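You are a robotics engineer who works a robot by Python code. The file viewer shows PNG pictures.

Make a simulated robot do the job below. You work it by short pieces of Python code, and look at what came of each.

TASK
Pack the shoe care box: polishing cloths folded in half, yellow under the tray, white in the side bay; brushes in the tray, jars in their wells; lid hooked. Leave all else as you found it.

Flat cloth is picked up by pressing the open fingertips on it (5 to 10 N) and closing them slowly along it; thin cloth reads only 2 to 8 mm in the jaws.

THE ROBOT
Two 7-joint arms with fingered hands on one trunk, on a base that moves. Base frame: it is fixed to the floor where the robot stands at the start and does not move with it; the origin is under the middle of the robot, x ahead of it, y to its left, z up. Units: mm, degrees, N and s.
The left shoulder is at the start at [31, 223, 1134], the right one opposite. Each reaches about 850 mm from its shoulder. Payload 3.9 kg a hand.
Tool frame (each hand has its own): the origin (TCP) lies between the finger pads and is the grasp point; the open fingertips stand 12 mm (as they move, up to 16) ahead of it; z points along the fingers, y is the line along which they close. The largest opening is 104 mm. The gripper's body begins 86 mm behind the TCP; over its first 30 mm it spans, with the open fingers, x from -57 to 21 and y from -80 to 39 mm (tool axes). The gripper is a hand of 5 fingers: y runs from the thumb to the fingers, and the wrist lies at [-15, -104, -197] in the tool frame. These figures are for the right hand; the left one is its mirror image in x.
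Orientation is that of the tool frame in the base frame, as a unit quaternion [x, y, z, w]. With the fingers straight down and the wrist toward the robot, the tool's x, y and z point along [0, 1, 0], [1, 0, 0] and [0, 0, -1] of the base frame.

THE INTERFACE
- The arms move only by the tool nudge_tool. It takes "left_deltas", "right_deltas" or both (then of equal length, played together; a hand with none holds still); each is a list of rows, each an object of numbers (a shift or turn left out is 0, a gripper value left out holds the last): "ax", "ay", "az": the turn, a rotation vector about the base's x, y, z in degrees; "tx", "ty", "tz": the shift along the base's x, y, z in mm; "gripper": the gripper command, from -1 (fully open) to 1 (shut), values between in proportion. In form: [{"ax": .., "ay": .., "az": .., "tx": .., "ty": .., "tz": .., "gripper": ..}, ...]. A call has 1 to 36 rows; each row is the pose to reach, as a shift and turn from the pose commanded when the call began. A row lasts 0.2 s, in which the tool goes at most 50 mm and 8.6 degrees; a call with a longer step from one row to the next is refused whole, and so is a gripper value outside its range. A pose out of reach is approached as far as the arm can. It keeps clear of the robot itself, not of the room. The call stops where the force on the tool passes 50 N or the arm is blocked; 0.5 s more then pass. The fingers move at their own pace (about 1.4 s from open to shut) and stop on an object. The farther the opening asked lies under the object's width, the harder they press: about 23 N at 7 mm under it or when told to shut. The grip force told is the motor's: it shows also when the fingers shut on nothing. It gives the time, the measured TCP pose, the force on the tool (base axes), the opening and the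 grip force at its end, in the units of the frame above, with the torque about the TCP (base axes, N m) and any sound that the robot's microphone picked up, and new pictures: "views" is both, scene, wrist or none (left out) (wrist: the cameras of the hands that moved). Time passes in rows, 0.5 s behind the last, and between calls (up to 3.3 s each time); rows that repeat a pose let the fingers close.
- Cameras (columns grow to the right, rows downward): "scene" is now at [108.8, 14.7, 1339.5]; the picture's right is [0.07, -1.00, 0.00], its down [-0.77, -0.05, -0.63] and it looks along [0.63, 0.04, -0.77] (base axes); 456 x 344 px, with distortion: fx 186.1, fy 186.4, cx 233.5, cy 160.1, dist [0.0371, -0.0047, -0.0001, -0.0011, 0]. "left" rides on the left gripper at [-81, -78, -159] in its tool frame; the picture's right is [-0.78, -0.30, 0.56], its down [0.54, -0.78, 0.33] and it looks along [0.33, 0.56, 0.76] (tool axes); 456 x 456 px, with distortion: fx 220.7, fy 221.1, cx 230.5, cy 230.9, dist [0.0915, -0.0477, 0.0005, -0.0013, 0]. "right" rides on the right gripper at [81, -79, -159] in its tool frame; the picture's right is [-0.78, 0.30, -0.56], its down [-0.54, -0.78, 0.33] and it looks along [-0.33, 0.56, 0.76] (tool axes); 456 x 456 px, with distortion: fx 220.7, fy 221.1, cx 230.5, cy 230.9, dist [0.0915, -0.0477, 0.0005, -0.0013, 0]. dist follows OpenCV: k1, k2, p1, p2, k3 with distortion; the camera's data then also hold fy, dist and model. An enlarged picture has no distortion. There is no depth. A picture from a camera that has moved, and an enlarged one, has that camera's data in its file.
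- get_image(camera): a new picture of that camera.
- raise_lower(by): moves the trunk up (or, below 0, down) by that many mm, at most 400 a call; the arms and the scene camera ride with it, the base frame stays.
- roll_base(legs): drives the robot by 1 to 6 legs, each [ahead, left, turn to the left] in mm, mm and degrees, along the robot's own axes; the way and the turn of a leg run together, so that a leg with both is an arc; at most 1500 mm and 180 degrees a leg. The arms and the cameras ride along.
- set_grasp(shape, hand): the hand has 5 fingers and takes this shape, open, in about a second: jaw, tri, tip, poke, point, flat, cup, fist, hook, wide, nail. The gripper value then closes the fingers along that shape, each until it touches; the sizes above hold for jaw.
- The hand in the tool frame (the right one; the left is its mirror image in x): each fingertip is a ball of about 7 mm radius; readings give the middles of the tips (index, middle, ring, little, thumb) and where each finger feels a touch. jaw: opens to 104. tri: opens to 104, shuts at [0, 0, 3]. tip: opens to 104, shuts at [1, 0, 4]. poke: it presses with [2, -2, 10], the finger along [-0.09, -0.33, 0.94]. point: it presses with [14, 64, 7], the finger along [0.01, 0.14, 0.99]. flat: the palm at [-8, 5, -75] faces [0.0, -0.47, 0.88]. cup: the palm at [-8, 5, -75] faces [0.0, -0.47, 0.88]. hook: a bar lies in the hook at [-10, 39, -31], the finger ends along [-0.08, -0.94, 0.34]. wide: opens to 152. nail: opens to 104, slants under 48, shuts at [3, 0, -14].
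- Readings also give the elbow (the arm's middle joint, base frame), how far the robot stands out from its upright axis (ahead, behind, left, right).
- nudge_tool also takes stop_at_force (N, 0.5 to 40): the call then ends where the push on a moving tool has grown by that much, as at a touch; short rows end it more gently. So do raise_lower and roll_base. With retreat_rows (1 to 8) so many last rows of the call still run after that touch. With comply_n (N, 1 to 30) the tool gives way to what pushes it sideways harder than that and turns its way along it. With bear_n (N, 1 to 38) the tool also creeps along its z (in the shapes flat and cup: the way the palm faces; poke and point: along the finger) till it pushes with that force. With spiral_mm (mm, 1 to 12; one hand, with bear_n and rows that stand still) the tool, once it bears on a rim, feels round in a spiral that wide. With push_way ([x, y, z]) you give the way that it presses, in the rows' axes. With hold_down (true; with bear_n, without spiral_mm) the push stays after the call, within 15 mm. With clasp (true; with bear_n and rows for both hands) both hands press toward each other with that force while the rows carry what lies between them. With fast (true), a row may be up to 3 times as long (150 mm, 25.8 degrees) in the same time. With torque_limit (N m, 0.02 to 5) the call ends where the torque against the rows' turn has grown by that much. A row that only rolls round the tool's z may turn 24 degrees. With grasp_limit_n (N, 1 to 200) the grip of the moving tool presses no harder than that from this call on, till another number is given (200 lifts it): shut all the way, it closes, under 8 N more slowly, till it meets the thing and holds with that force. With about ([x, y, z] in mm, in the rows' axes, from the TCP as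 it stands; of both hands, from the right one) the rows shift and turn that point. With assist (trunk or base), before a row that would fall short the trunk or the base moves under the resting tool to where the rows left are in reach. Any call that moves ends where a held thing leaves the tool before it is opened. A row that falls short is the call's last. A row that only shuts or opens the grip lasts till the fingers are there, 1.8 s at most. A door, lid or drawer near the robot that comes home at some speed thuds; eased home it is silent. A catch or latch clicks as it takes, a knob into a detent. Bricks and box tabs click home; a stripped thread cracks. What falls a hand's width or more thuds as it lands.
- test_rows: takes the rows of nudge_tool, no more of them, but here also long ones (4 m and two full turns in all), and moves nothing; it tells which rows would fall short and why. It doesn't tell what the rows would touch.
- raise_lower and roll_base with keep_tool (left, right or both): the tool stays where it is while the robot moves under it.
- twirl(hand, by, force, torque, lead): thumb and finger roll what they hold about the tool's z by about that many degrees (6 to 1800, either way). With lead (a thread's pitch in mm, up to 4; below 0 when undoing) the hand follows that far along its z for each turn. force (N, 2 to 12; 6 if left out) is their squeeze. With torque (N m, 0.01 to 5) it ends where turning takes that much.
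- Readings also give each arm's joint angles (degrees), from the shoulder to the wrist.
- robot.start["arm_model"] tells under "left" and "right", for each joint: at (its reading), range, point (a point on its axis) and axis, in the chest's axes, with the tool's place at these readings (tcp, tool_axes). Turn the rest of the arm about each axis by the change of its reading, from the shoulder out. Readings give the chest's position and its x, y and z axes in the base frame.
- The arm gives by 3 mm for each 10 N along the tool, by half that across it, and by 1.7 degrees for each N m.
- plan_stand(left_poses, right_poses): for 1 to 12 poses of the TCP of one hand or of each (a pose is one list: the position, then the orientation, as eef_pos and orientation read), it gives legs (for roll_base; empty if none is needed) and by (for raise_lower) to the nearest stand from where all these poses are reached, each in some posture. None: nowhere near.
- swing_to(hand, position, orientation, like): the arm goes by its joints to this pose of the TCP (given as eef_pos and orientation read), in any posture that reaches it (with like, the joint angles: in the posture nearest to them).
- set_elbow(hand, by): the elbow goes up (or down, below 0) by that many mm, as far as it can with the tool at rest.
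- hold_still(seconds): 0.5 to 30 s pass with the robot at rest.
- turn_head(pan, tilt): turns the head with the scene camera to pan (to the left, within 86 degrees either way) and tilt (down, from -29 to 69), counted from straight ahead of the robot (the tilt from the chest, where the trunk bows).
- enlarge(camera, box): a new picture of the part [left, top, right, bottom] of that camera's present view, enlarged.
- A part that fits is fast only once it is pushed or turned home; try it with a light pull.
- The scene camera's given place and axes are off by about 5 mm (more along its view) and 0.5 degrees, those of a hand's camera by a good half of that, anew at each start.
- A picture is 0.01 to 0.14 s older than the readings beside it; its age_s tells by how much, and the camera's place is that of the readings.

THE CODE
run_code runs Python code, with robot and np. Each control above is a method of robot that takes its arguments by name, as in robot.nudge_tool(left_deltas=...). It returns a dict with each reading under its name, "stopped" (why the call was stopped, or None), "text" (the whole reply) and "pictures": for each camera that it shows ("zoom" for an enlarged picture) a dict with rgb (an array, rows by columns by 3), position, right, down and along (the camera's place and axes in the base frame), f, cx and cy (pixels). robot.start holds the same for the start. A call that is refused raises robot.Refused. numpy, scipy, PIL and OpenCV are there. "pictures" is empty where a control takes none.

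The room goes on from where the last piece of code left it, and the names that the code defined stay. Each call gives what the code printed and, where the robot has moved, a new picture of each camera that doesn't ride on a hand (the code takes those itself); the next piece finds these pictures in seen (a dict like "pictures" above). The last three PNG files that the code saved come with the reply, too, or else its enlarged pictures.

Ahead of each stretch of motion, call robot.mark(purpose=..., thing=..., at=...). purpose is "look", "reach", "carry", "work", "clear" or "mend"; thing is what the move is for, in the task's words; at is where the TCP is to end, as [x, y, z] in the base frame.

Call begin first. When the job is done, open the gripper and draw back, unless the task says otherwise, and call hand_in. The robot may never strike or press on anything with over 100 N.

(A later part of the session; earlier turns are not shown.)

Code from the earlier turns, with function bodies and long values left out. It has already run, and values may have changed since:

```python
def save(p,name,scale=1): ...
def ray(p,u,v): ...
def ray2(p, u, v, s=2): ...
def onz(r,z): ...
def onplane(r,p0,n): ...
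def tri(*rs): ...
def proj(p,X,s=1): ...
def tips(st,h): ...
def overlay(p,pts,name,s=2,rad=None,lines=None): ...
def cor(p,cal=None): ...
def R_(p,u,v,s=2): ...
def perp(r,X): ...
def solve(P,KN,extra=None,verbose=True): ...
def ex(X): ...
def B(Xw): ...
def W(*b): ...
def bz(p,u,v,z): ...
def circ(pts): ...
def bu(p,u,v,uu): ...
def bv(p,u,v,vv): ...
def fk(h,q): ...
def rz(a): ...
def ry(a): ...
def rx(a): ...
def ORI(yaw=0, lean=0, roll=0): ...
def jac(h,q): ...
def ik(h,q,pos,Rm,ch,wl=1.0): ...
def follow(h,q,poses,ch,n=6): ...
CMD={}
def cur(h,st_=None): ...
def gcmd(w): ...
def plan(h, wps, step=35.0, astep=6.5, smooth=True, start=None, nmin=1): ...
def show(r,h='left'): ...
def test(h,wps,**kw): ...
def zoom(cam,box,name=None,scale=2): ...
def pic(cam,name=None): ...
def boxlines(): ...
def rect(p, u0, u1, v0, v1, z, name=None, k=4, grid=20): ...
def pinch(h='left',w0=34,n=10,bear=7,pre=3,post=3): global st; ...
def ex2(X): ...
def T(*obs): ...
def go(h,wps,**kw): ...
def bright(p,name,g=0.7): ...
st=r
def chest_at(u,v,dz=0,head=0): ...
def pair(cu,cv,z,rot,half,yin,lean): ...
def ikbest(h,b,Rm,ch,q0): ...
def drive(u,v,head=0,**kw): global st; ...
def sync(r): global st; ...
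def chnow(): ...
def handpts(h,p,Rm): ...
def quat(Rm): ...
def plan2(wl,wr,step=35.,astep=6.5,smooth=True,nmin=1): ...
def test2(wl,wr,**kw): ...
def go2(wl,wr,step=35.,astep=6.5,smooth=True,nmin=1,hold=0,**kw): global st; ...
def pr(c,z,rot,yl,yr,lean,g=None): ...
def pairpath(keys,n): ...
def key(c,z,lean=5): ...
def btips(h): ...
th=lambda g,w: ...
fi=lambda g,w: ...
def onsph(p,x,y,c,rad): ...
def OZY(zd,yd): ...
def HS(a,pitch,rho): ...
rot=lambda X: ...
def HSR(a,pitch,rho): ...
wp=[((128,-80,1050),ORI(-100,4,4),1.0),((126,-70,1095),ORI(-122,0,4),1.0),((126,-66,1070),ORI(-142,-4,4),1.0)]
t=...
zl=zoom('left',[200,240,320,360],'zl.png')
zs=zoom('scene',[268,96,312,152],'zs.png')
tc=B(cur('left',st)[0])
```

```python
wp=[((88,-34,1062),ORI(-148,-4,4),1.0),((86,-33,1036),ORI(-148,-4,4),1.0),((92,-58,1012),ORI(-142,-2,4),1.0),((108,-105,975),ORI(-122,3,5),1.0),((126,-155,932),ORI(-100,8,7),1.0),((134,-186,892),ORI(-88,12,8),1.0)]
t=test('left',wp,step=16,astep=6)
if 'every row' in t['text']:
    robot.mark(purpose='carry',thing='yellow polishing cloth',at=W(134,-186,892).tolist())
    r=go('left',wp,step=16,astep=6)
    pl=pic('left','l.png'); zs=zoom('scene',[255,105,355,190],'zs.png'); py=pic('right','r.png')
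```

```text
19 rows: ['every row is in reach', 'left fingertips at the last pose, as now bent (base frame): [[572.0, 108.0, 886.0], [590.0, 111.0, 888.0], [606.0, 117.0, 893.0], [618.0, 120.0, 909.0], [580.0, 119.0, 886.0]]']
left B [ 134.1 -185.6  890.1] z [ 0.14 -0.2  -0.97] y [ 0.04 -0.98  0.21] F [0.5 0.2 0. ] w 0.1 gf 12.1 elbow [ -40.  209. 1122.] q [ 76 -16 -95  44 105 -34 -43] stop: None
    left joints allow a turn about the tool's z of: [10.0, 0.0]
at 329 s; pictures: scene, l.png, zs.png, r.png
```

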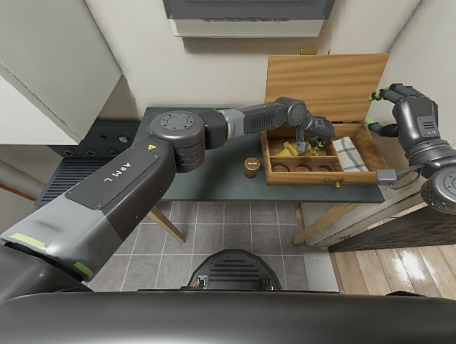

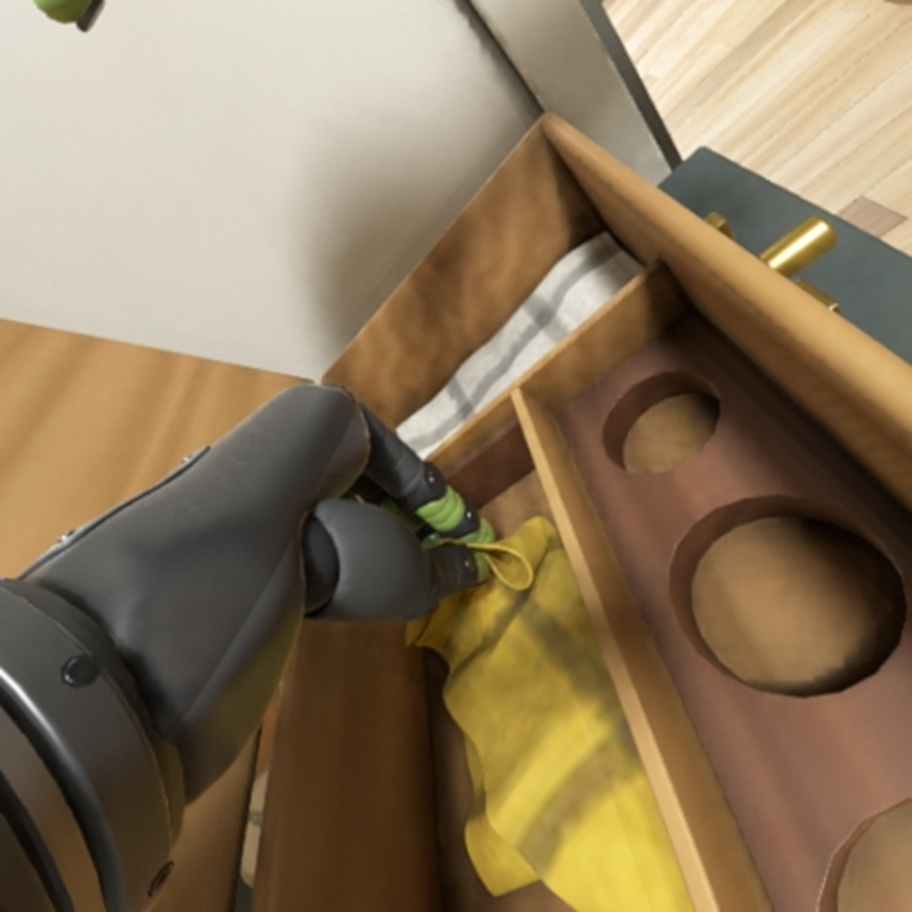

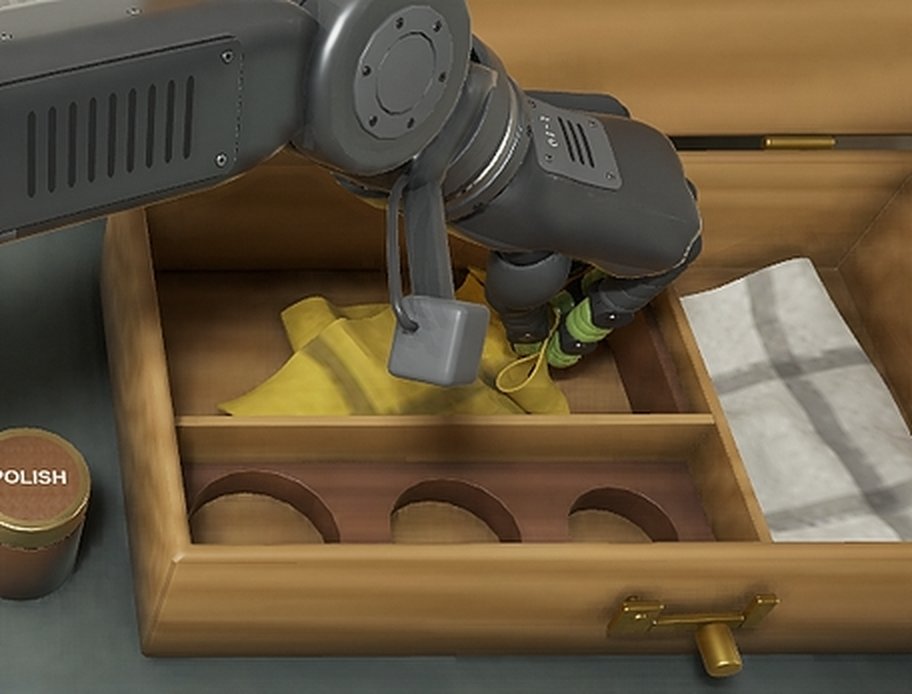

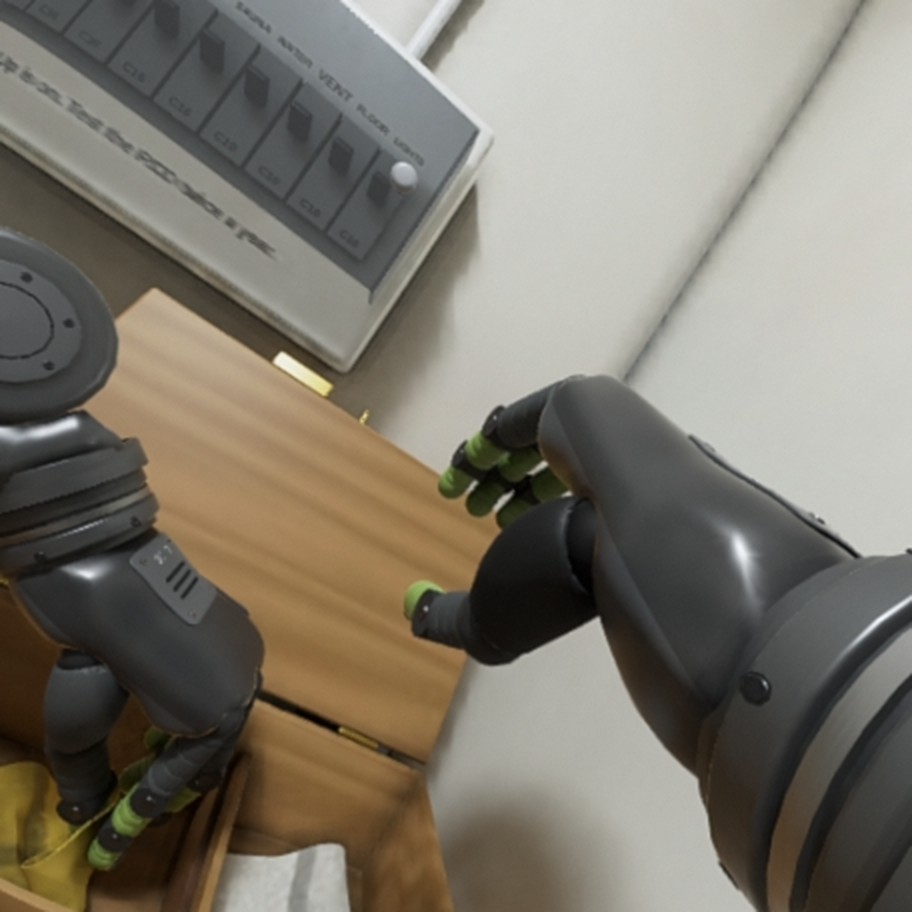

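```python
wp=[((126,-150,945),ORI(-90,10,6),1.0),((112,-90,1020),ORI(-88,8,4),1.0),((95,-30,1112),ORI(-80,8,2),1.0),((20,160,1105),ORI(-62,8,0),1.0),((-52,285,1050),ORI(-52,6,0),1.0)]
wq=[((-55,290,995),ORI(-52,5,0),1.0),((-18,290,962),ORI(-42,6,0),1.0),((22,290,922),ORI(-28,10,0),1.0),((52,290,892),ORI(-18,14,0),1.0)]
t=test('left',wp+wq,step=38)
q=follow('left',st['left_joint angles'],[('a',w[0],w[1]) for w in wp+wq]+[('up',(0,300,950),ORI(-22,30,0)),('pre',(-85,300,852),ORI(-22,54,0))],chnow())
if 'every row' in t['text']:
    robot.mark(purpose='mend',thing='yellow polishing cloth',at=W(52,290,892).tolist())
    r=go('left',wp,step=34)
    pl=pic('left','l.png'); zs=zoom('scene',[110,120,250,260],'zs.png')
```

```text
24 rows: ['every row is in reach', 'left fingertips at the last pose, as now bent (base frame): [[453.0, 571.0, 889.0], [457.0, 588.0, 888.0], [457.0, 606.0, 892.0], [459.0, 621.0, 905.0], [445.0, 582.0, 887.0]]']
a          err   0.0 q [ 84  -6 -95  62 104 -37 -33] elbow [ -19.  259. 1165.] wrist [ 110.  -12. 1122.]
a          err   0.0 q [ 94   6 -95  78 106 -42 -22] elbow [ -12.  323. 1222.] wrist [  99.   41. 1202.]
a          err   0.0 q [106  17 -93  91 107 -46  -8] elbow [ -30.  385. 1286.] wrist [  70.   99. 1294.]
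a          err   0.0 q [114  54 -99 128  95 -45  15] elbow [-145.  562. 1287.] wrist [ -37.  279. 1287.]
a          err   2.8 q [ 112   85 -104  144   92  -50    8] elbow [-296.  636. 1221.] wrist [-121.  388. 1237.]
a          err   3.5 q [ 103   86 -109  144   80  -43    8] elbow [-298.  636. 1212.] wrist [-122.  391. 1184.]
a          err   0.0 q [  97   80 -111  141   57  -40   32] elbow [-264.  630. 1210.] wrist [-108.  378. 1148.]
a          err   0.0 q [  84   73 -109  137   27  -43   63] elbow [-227.  618. 1189.] wrist [ -97.  359. 1099.]
a          err   0.0 q [  75   67 -106  132   10  -50   81] elbow [-200.  604. 1162.] wrist [ -89.  341. 1059.]
up         err   7.8 q [  65   83 -105  144  -24  -42   96] elbow [-291.  634. 1180.] wrist [-169.  382. 1064.]
pre        err   0.0 q [  35   68 -119  123  -93  -78  130] elbow [-271.  610. 1090.] wrist [-289.  388.  884.]
left B [ -50.9  284.7 1051.9] z [ 0.07 -0.08 -0.99] y [ 0.61 -0.79  0.11] F [-0.4  0.6 -1. ] w 0.1 gf 12.0 elbow [-285.  643. 1224.] q [ 113   83 -105  143   90  -50   10] stop: None
    left joints allow a turn about the tool's z of: [210.0, 0.0]
at 334 s; pictures: scene, l.png, zs.png
```

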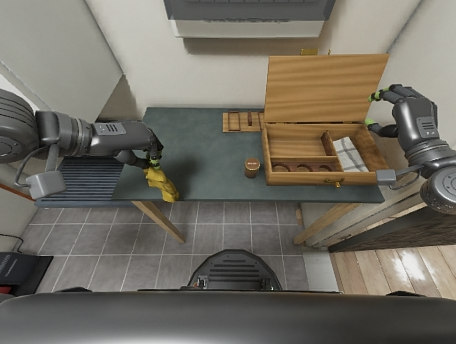

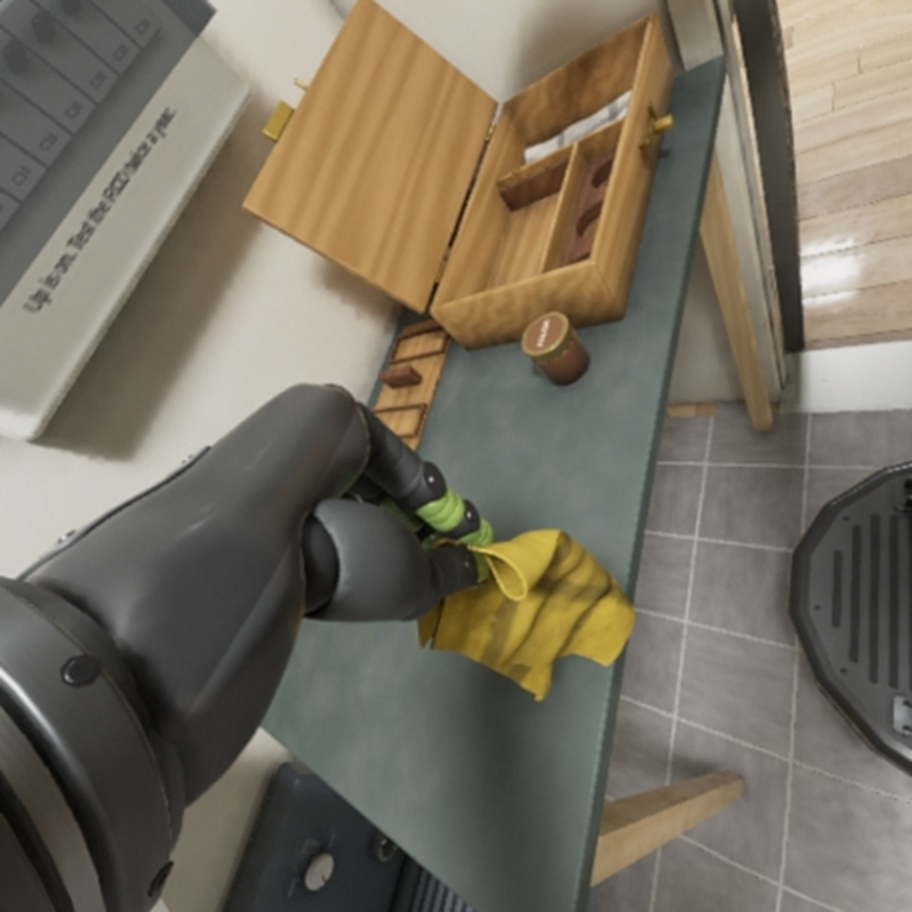

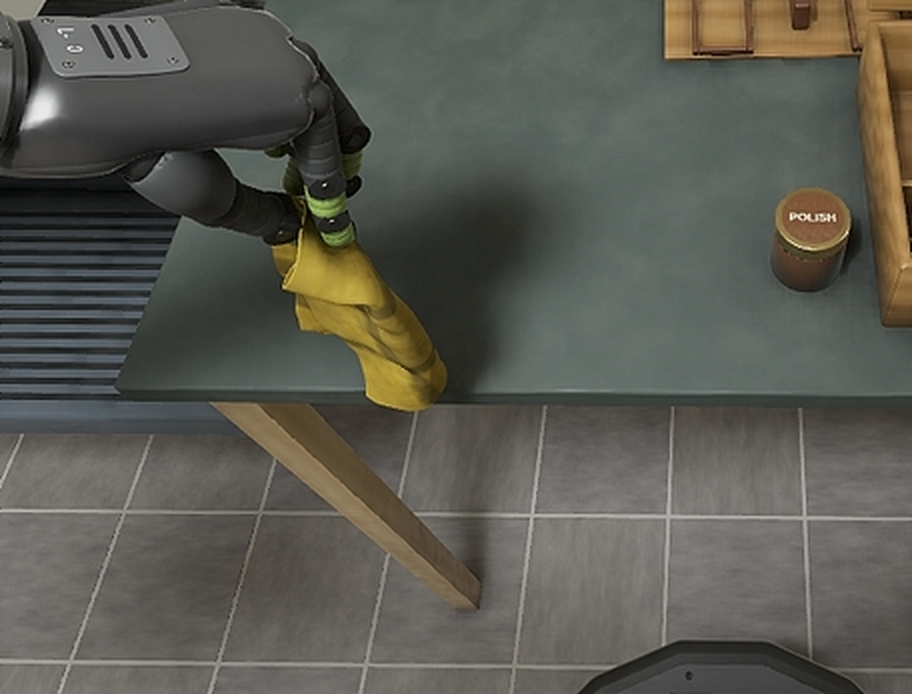

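```python
print('inner corner',T((pl,608,667),(zs,368,400)))
wq=[((-56,262,1000),ORI(-52,5,0),1.0),((-22,262,968),ORI(-44,6,0),1.0),((18,262,926),ORI(-30,10,0),1.0),((50,262,893),ORI(-20,14,0),1.0)]
r=go('left',wq,step=16,astep=5)
pl=pic('left','l.png'); zs=zoom('scene',[130,135,220,225],'zs.png')
```

```text
inner corner (array([-61.5, 315.1, 880.8]), array([5.6, 5.6]))
left B [ -52.1  279.3 1041.1] z [ 0.07 -0.08 -0.99] y [ 0.61 -0.79  0.11] F [-0.4  0.5 -0.6] w 0.1 gf 12.0 elbow [-276.  643. 1223.] q [ 111   82 -106  144   86  -48   12] stop: None
    left hand out of reach, approached as far as the arm can: row 1 (row 1: joint 4 at its end (1 is at the shoulder); short by 8.0 mm and 0.0 degrees)
    left joints allow a turn about the tool's z of: [210.0, 0.0]
at 337 s; pictures: scene, l.png, zs.png
```

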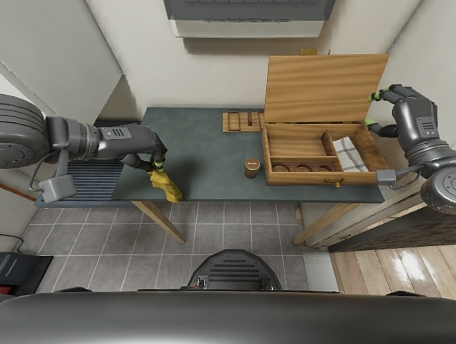

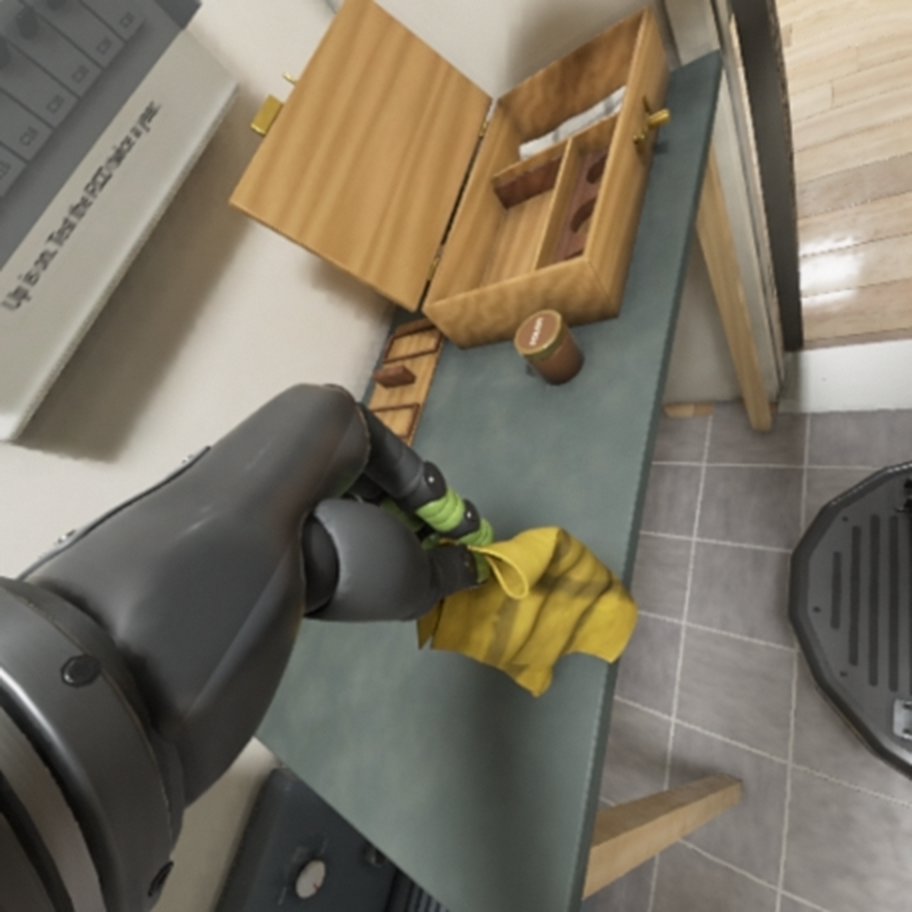

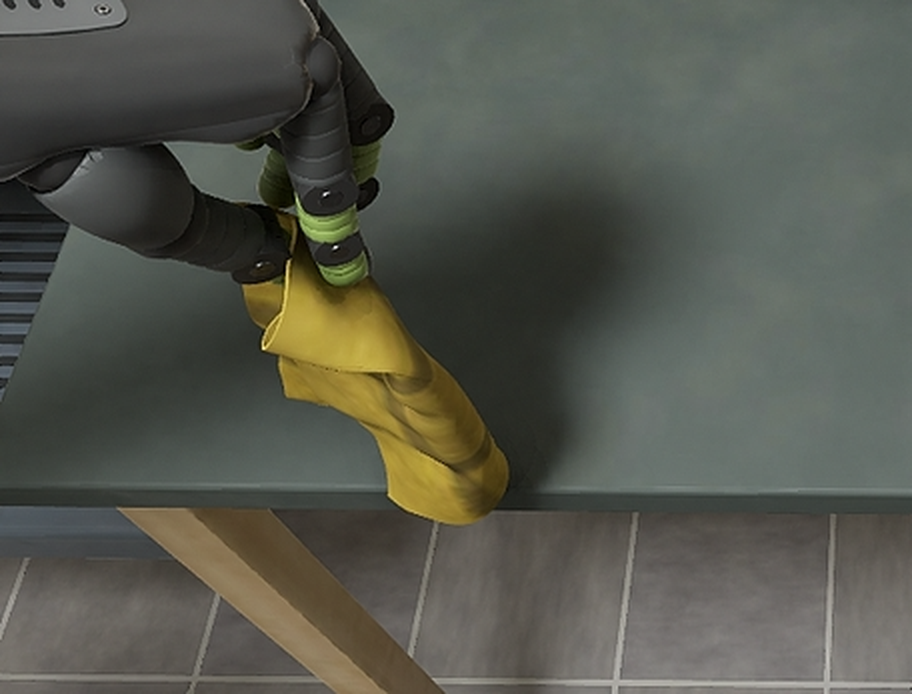

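```python
CMD['left']=cur('left',st)+(1.0,)
wq=[((-54,278,1030),ORI(-58,-3,0),1.0),((-56,274,1003),ORI(-60,-8,0),1.0),((-24,270,970),ORI(-50,-2,0),1.0),((16,266,928),ORI(-33,8,0),1.0),((48,264,893),ORI(-22,14,0),1.0)]
t=test('left',wq,step=16,astep=5)
if 'every row' in t['text']:
    r=go('left',wq,step=16,astep=5)
    pl=pic('left','l.png'); zs=zoom('scene',[130,135,220,225],'zs.png')
```

```text
14 rows: ['every row is in reach', 'left fingertips at the last pose, as now bent (base frame): [[450.0, 544.0, 890.0], [456.0, 562.0, 889.0], [457.0, 579.0, 892.0], [460.0, 594.0, 905.0], [443.0, 556.0, 887.0]]']
left B [ 49.4 264.5 892.6] z [ 0.22 -0.09 -0.97] y [ 0.9  -0.36  0.24] F [ 0.3 -0.  -0.2] w 0.1 gf 11.7 elbow [-183.  603. 1153.] q [  75   63 -106  131   12  -50   78] stop: None
    left joints allow a turn about the tool's z of: [40.0, -100.0]
at 342 s; pictures: scene, l.png, zs.png
```

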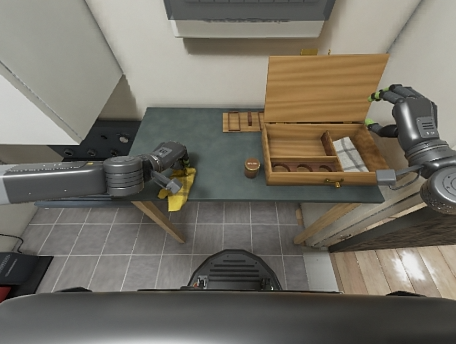

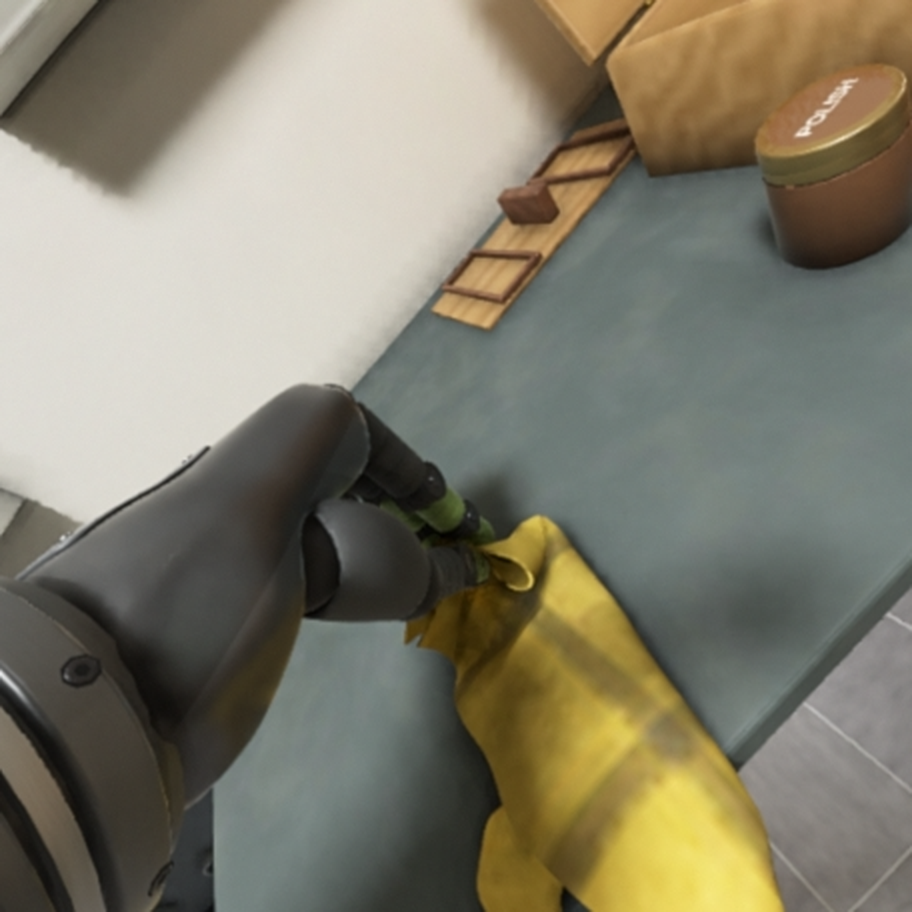

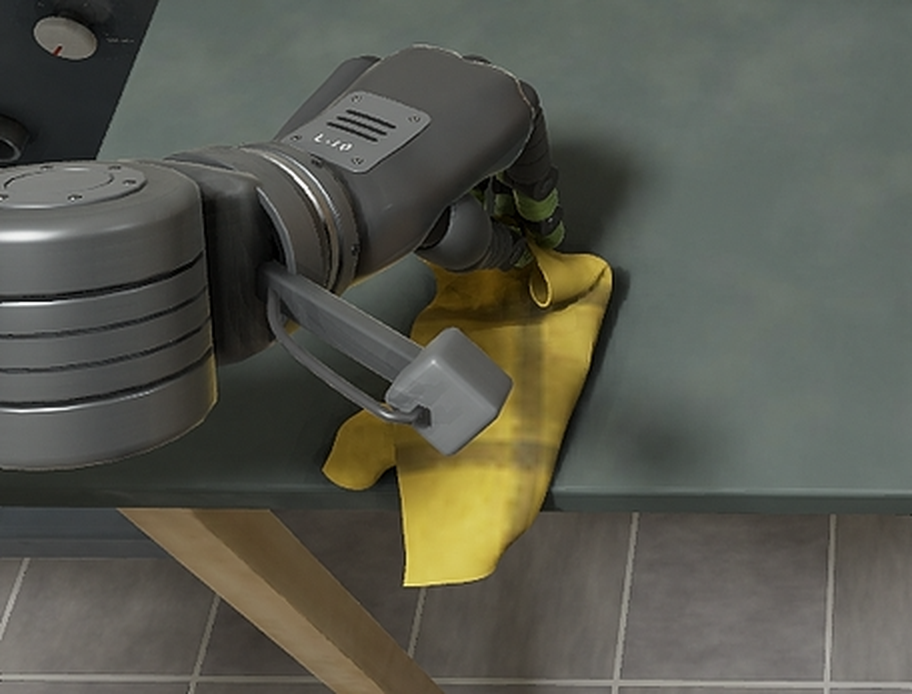

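```python
print([bz(zs,*a_,zz).round() for zz in (835,850) for a_ in [(405,586),(490,578)]], bz(zs,323,472,855).round())
wp=[((52,264,893),ORI(-22,14,0),gcmd(22)),((56,264,925),ORI(-22,18,0),gcmd(26)),((-30,255,925),ORI(-20,36,0),gcmd(34)),((-105,275,890),ORI(-16,52,0),gcmd(36)),((-135,285,852),ORI(-14,60,0),gcmd(36))]
t=test('left',wp,step=25,astep=6)
q=follow('left',st['left_joint angles'],[('a',w[0],w[1]) for w in wp],chnow())
```

```text
[array([-84., 307., 835.]), array([-80., 274., 835.]), array([-89., 302., 850.]), array([-86., 269., 850.])] [-44. 344. 855.]
11 rows: ['left hand would fall short: row 5, 6, 7 (row 5: joint 4 at its end (1 is at the shoulder); short by 21.0 mm and 3.0 degrees; another posture of the arm reaches the last pose; with assist the robot looks for a place from which the rows are in reach)', 'left fingertips at the last pose, as now bent (base frame): [[267.0, 547.0, 853.0], [270.0, 565.0, 852.0], [268.0, 582.0, 852.0], [260.0, 599.0, 860.0], [263.0, 557.0, 844.0]]']
a          err   0.0 q [  75   63 -105  132   11  -50   79] elbow [-183.  595. 1157.] wrist [ -85.  325. 1060.]
a          err   0.0 q [  77   65 -104  135   10  -50   79] elbow [-193.  602. 1165.] wrist [ -92.  329. 1081.]
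a          err  11.0 q [  48   70 -105  144  -47  -61  102] elbow [-250.  615. 1117.] wrist [-214.  333. 1011.]
a          err   0.0 q [  29   66 -115  135  -88  -83  114] elbow [-280.  605. 1073.] wrist [-316.  341.  929.]
a          err   0.0 q [  22   59 -117  121  -99  -95  120] elbow [-285.  585. 1032.] wrist [-352.  344.  860.]
at 342 s; pictures: scene
```

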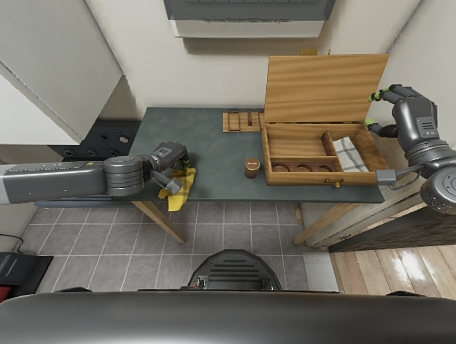

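```python
wp=[((52,264,893),ORI(-22,14,0),gcmd(22)),((58,264,920),ORI(-22,24,0),gcmd(26)),((30,262,922),ORI(-20,48,0),gcmd(30)),((-62,270,908),ORI(-17,57,0),gcmd(34)),((-115,280,880),ORI(-15,60,0),gcmd(36)),((-135,285,850),ORI(-14,60,0),gcmd(36))]
t=test('left',wp,step=25,astep=6)
if 'every row' in t['text']:
    robot.mark(purpose='mend',thing='yellow polishing cloth',at=W(-72,285,850).tolist())
    r=go('left',wp[:1],nmin=3)
    r=go('left',wp[1:],step=25,astep=6); print(btips('left'))
    zl=zoom('left',[190,170,370,350],'zl.png'); zs=zoom('scene',[140,145,220,225],'zs.png')
```

```text
14 rows: ['every row is in reach', 'left fingertips at the last pose, as now bent (base frame): [[267.0, 547.0, 851.0], [270.0, 565.0, 850.0], [268.0, 582.0, 850.0], [260.0, 599.0, 858.0], [263.0, 557.0, 842.0]]']
left B [ 52.2 263.5 891.9] z [ 0.22 -0.09 -0.97] y [ 0.9  -0.36  0.24] F [-0.5 -0.6 -0.7] w 21.7 gf 0.1 elbow [-180.  604. 1158.] q [  75   63 -105  131   12  -50   78] stop: None
    left joints allow a turn about the tool's z of: [40.0, -110.0]
left B [-135.1  283.2  851.1] z [ 0.84 -0.22 -0.49] y [ 0.47 -0.12  0.87] F [-0.9 -0.6 -0.7] w 35.4 gf 0.1 elbow [-286.  596. 1030.] q [  20   59 -115  120 -100  -94  122] stop: None
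    left joints allow a turn about the tool's z of: [100.0, -50.0]
[[-121.  273.  871.]
 [-117.  289.  870.]
 [-116.  307.  874.]
 [-121.  324.  880.]
 [-144.  285.  828.]]
at 347 s; pictures: scene, zl.png, zs.png
```

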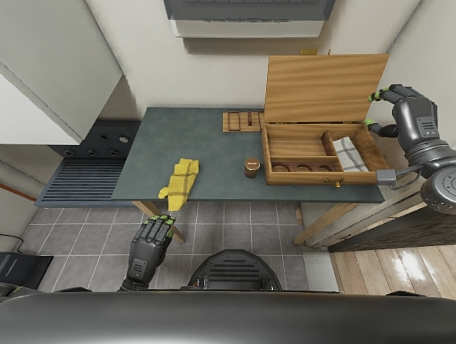

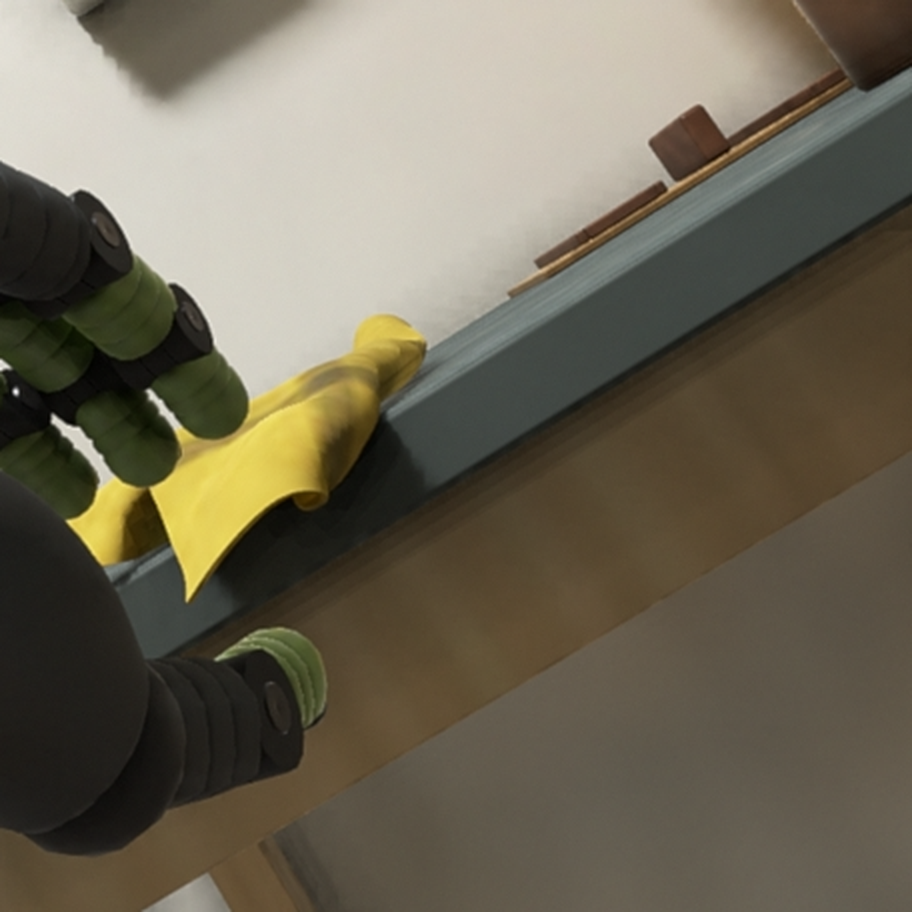

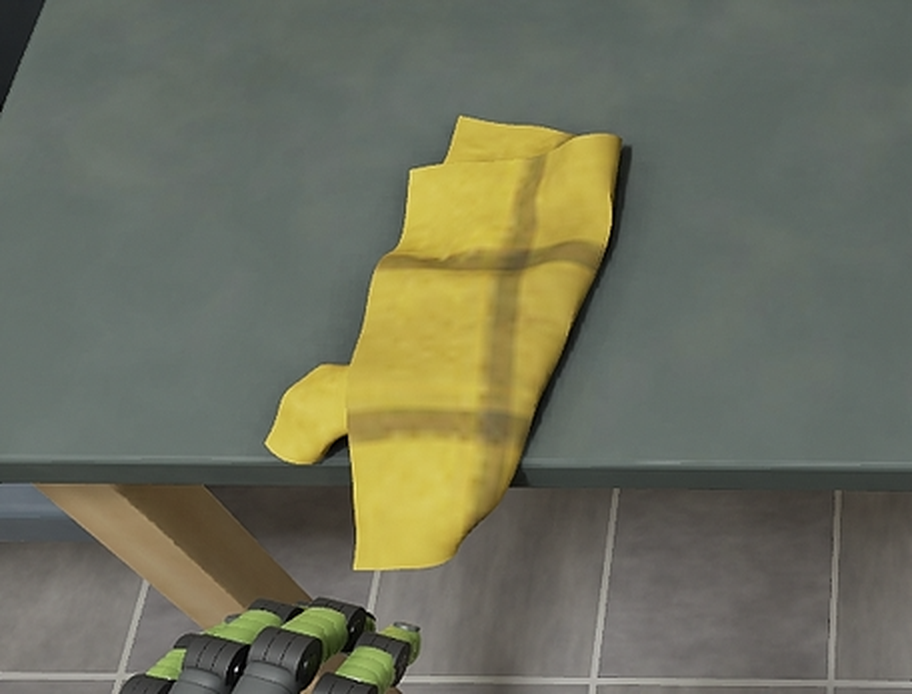

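```python
print(T((zl,188,601),(zs,355,570)),T((zl,255,520),(zs,410,569)),T((zl,320,493),(zs,452,565)),T((zl,152,490),(zs,350,470)),T((zl,330,385),(zs,497,427)))
```

```text
(array([-85. , 306. , 839.3]), array([0.7, 0.7])) (array([-86.9, 284.1, 846.4]), array([0.6, 0.6])) (array([-84.5, 270. , 843.9]), array([0.9, 0.9])) (array([-57.1, 306.2, 863.6]), array([1., 1.])) (array([-39.6, 257.1, 862.1]), array([0.8, 0.8]))
at 347 s; pictures: none, as the robot has not moved
```

```python
Rg=ORI(-10,60,0)
wp=[((-95,284,857),Rg,gcmd(36)),((-63,283,858),Rg,gcmd(36))]
t=test('left',wp,step=16)
r=go('left',wp,step=16,stop_at_force=6)
r=go('left',[((-67,283,858),Rg,gcmd(16)),((-71,283,858),Rg,1.0)],step=1.5,hold=4,grasp_limit_n=12); print(btips('left'))
zl=zoom('left',[190,220,310,340],'zl.png')
```

```text
5 rows: ['every row is in reach', 'left fingertips at the last pose, as now bent (base frame): [[350.0, 555.0, 878.0], [351.0, 572.0, 878.0], [350.0, 589.0, 881.0], [341.0, 605.0, 888.0], [324.0, 563.0, 835.0]]']
left B [-61.4 286.  857.9] z [ 0.85 -0.15 -0.5 ] y [ 0.49 -0.09  0.87] F [ 0.   0.5 -0.5] w 35.4 gf 0.1 elbow [-261.  590. 1036.] q [  27   59 -109  121  -88  -89  120] stop: None
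    left joints allow a turn about the tool's z of: [90.0, -160.0]
left B [-71.3 281.7 858.5] z [ 0.85 -0.15 -0.5 ] y [ 0.49 -0.09  0.87] F [ 0.7  0.7 -0.2] w 0.0 gf 11.9 elbow [-268.  587. 1029.] q [  26   58 -110  122  -89  -90  119] stop: None
    left_mean force: [-0.06, 0.27, -0.01]
    right_mean force: [0.12, -0.06, -0.08]
    left joints allow a turn about the tool's z of: [90.0, -150.0]
[[-67. 274. 858.]
 [-65. 291. 857.]
 [-67. 310. 858.]
 [-73. 325. 867.]
 [-72. 281. 851.]]
at 353 s; pictures: scene, zl.png
```

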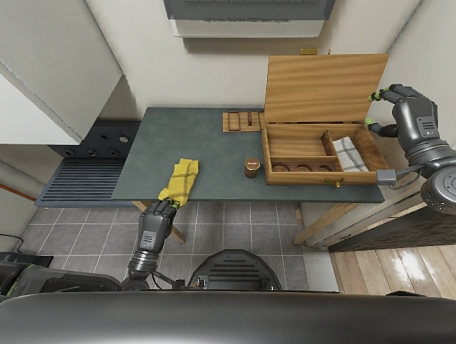

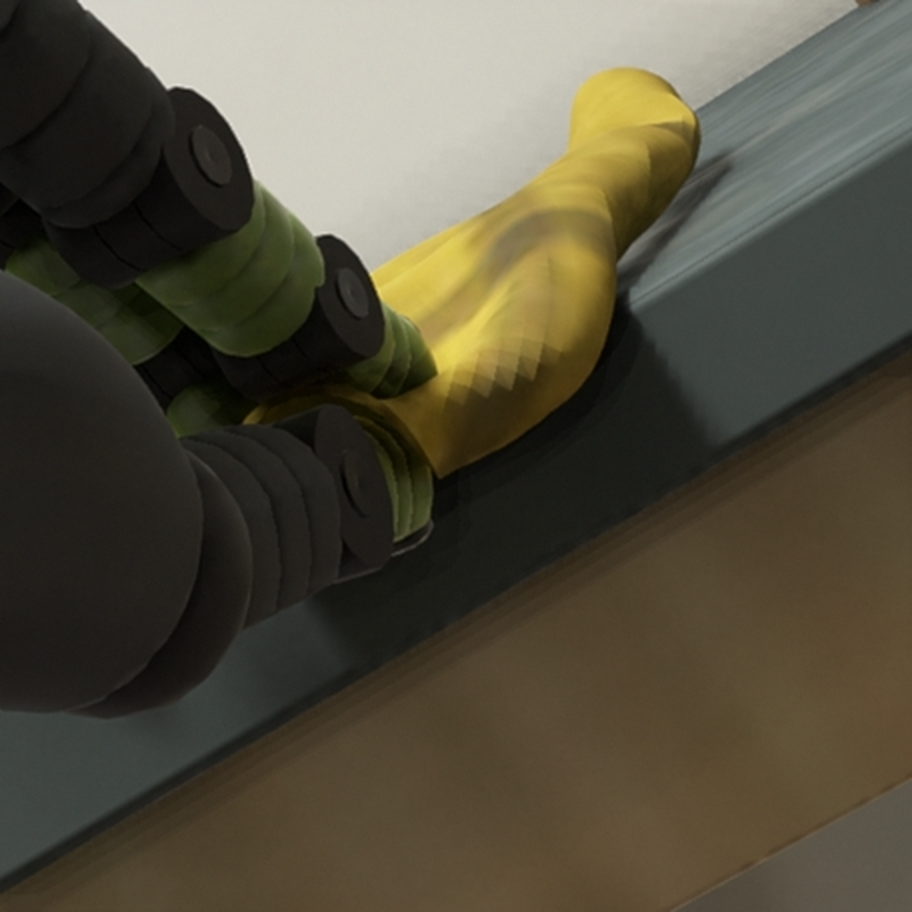

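```python
wp=[((-45,250,915),ORI(-8,56,0),1.0),((60,165,1005),ORI(-12,46,0),1.0),((100,125,1085),ORI(-24,40,0),1.0),((105,115,1138),ORI(-32,36,0),1.0)]
t=test('left',wp,step=26)
if 'every row' in t['text']:
    robot.mark(purpose='mend',thing='yellow polishing cloth',at=W(105,115,1138).tolist())
    r=go('left',wp,step=26)
    pl=pic('left','l.png'); py=pic('right','r.png'); zs=zoom('scene',[180,70,290,190],'zs.png')
```

```text
15 rows: ['every row is in reach', 'left fingertips at the last pose, as now bent (base frame): [[517.0, 401.0, 1136.0], [524.0, 418.0, 1134.0], [529.0, 434.0, 1138.0], [531.0, 450.0, 1148.0], [513.0, 411.0, 1130.0]]']
left B [ 103.5  116.1 1138.4] z [ 0.5  -0.31 -0.81] y [ 0.68 -0.43  0.59] F [ 0.7 -0.8 -1.8] w 0.0 gf 12.6 elbow [ -90.  529. 1174.] q [ 82  43 -74 132  29 -62  66] stop: None
    left joints allow a turn about the tool's z of: [40.0, -100.0]
at 358 s; pictures: scene, l.png, r.png, zs.png
```

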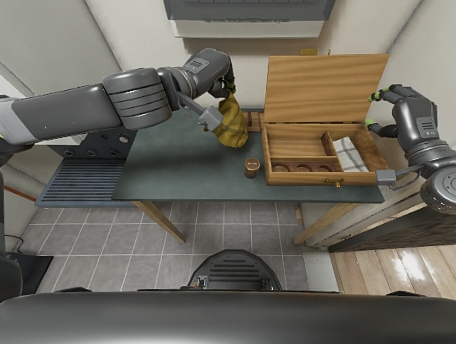

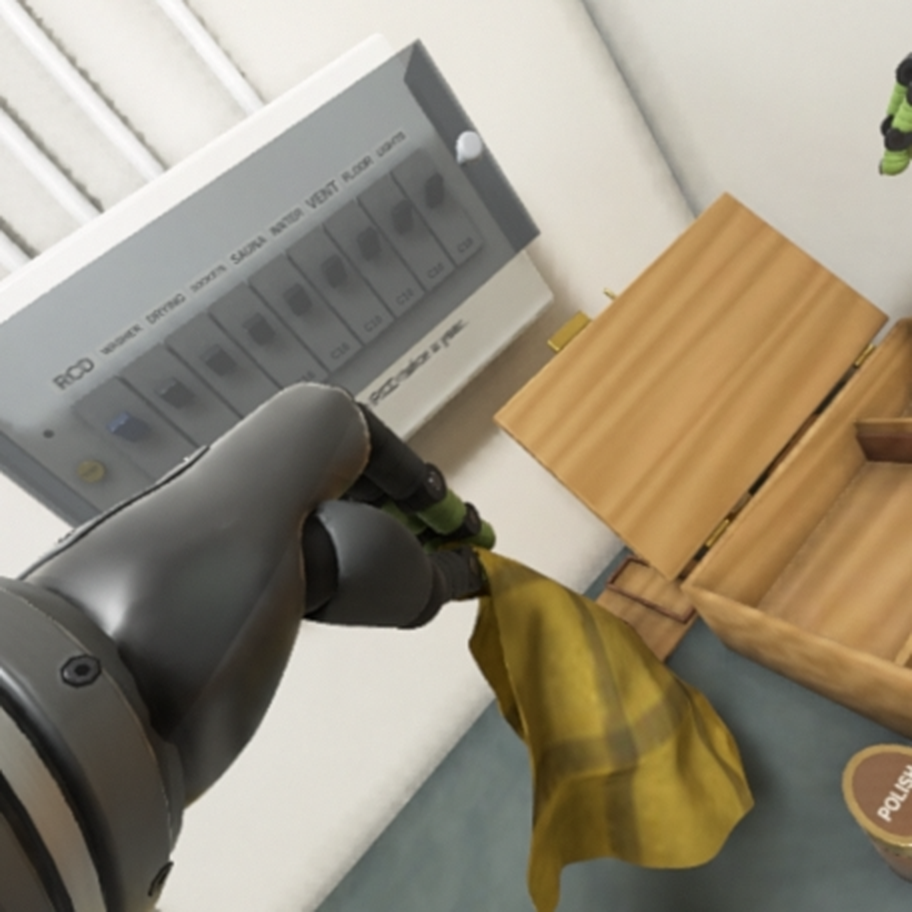

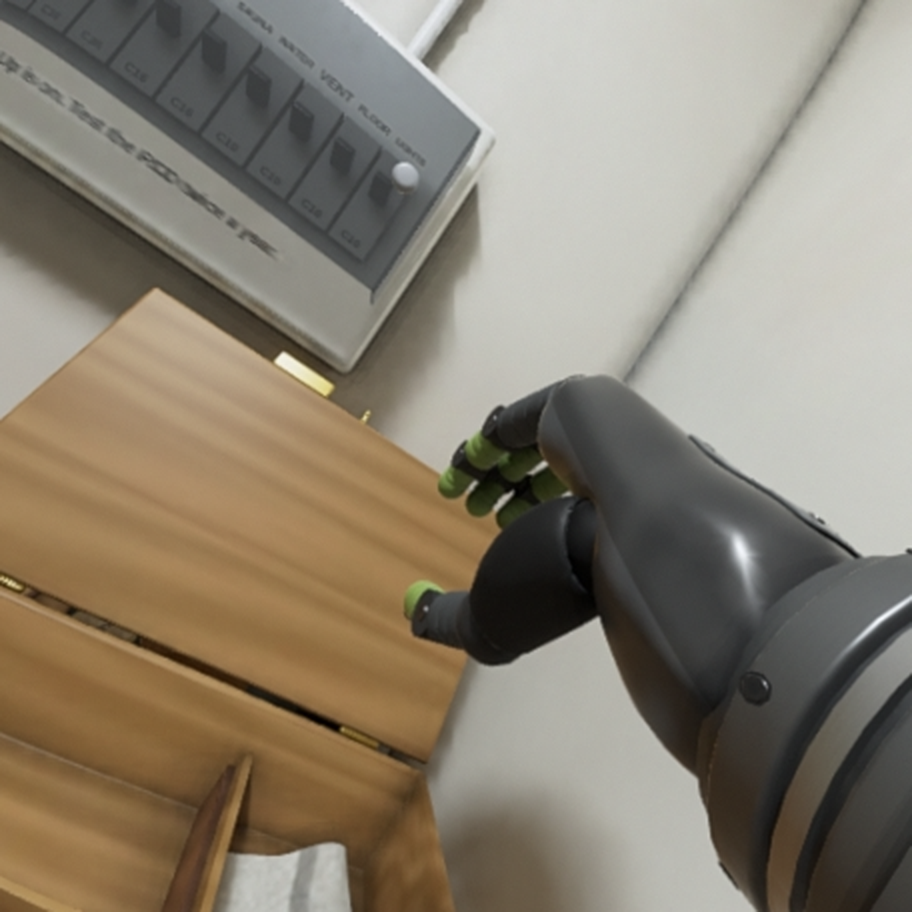

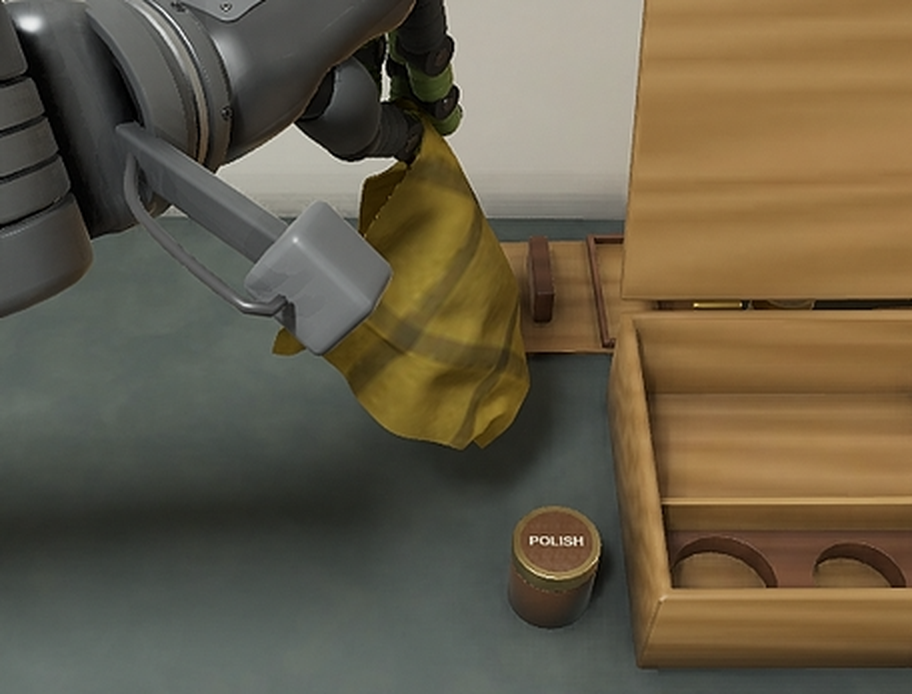

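```python
print('corner',T((pl,545,911),(zs,277,353)),'stripe end',T((pl,533,785),(zs,312,300)))
print(onsph(pl,545,911,B(cur('left',st)[0]),148), onsph(pl,533,785,B(cur('left',st)[0]),102), onsph(pl,600,858,B(cur('left',st)[0]),150))
print(T((pl,625,862),(zs,355,392)),T((pl,753,803),(zs,483,447)))
for yaw,lean,pos in [(55,25,(110,150,1138)),(70,20,(110,150,1138)),(70,30,(120,170,1138))]:
    follow('left',st['left_joint angles'],[('a',(120,135,1138),ORI(10,30,0)),('b',pos,ORI(yaw,lean,0))],chnow(),n=8)
    test('left',[((120,135,1138),ORI(10,30,0),1.0),(pos,ORI(yaw,lean,0),1.0)],astep=7)
zl=zoom('left',[220,260,400,456],'zl.png')
```

```text
corner (array([  42.9,  179.2, 1061.4]), array([0.8, 0.8])) stripe end (array([  73.6,  163.7, 1062.8]), array([3.5, 3.5]))
(array([ -37.,  146., 1172.]), array([  76.,  192., 1014.]), np.float64(109.1)) (array([   6.,  147., 1135.]), array([  85.,  163., 1049.]), np.float64(83.3)) (array([ -40.,  138., 1175.]), array([ 82., 165., 998.]), np.float64(103.7))
(array([  61.7,  153. , 1015.5]), array([2.4, 2.4])) (array([ 75.7,  92.9, 951.4]), array([5.9, 5.9]))
a          err   0.0 q [  91   20  -79  121   27 -114   90] elbow [ -26.  403. 1210.] wrist [ -68.  107. 1257.]
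b          err   0.0 q [ 125   -2 -114   92   83 -113  134] elbow [ -64.  282. 1380.] wrist [   3.    6. 1273.]
13 rows: ['every row is in reach', 'left fingertips at the last pose, as now bent (base frame): [[526.0, 444.0, 1135.0], [510.0, 451.0, 1134.0], [494.0, 458.0, 1138.0], [479.0, 463.0, 1149.0], [516.0, 440.0, 1132.0]]']
a          err   0.0 q [  91   20  -79  121   27 -114   90] elbow [ -26.  403. 1210.] wrist [ -68.  107. 1257.]
b          err   0.0 q [ 125   -6 -118   80   95 -114  138] elbow [ -67.  260. 1379.] wrist [  48.   -5. 1289.]
15 rows: ['every row is in reach', 'left fingertips at the last pose, as now bent (base frame): [[526.0, 446.0, 1135.0], [508.0, 449.0, 1134.0], [491.0, 451.0, 1138.0], [476.0, 453.0, 1149.0], [517.0, 439.0, 1132.0]]']
a          err   0.0 q [  91   20  -79  121   27 -114   90] elbow [ -26.  403. 1210.] wrist [ -68.  107. 1257.]
b          err   0.0 q [ 126   -9 -125   80   93 -115  137] elbow [ -72.  241. 1381.] wrist [  50.   -7. 1257.]
15 rows: ['every row is in reach', 'left fingertips at the last pose, as now bent (base frame): [[534.0, 467.0, 1135.0], [516.0, 470.0, 1134.0], [499.0, 472.0, 1138.0], [484.0, 472.0, 1149.0], [525.0, 461.0, 1132.0]]']
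at 362 s; pictures: scene, zl.png
```

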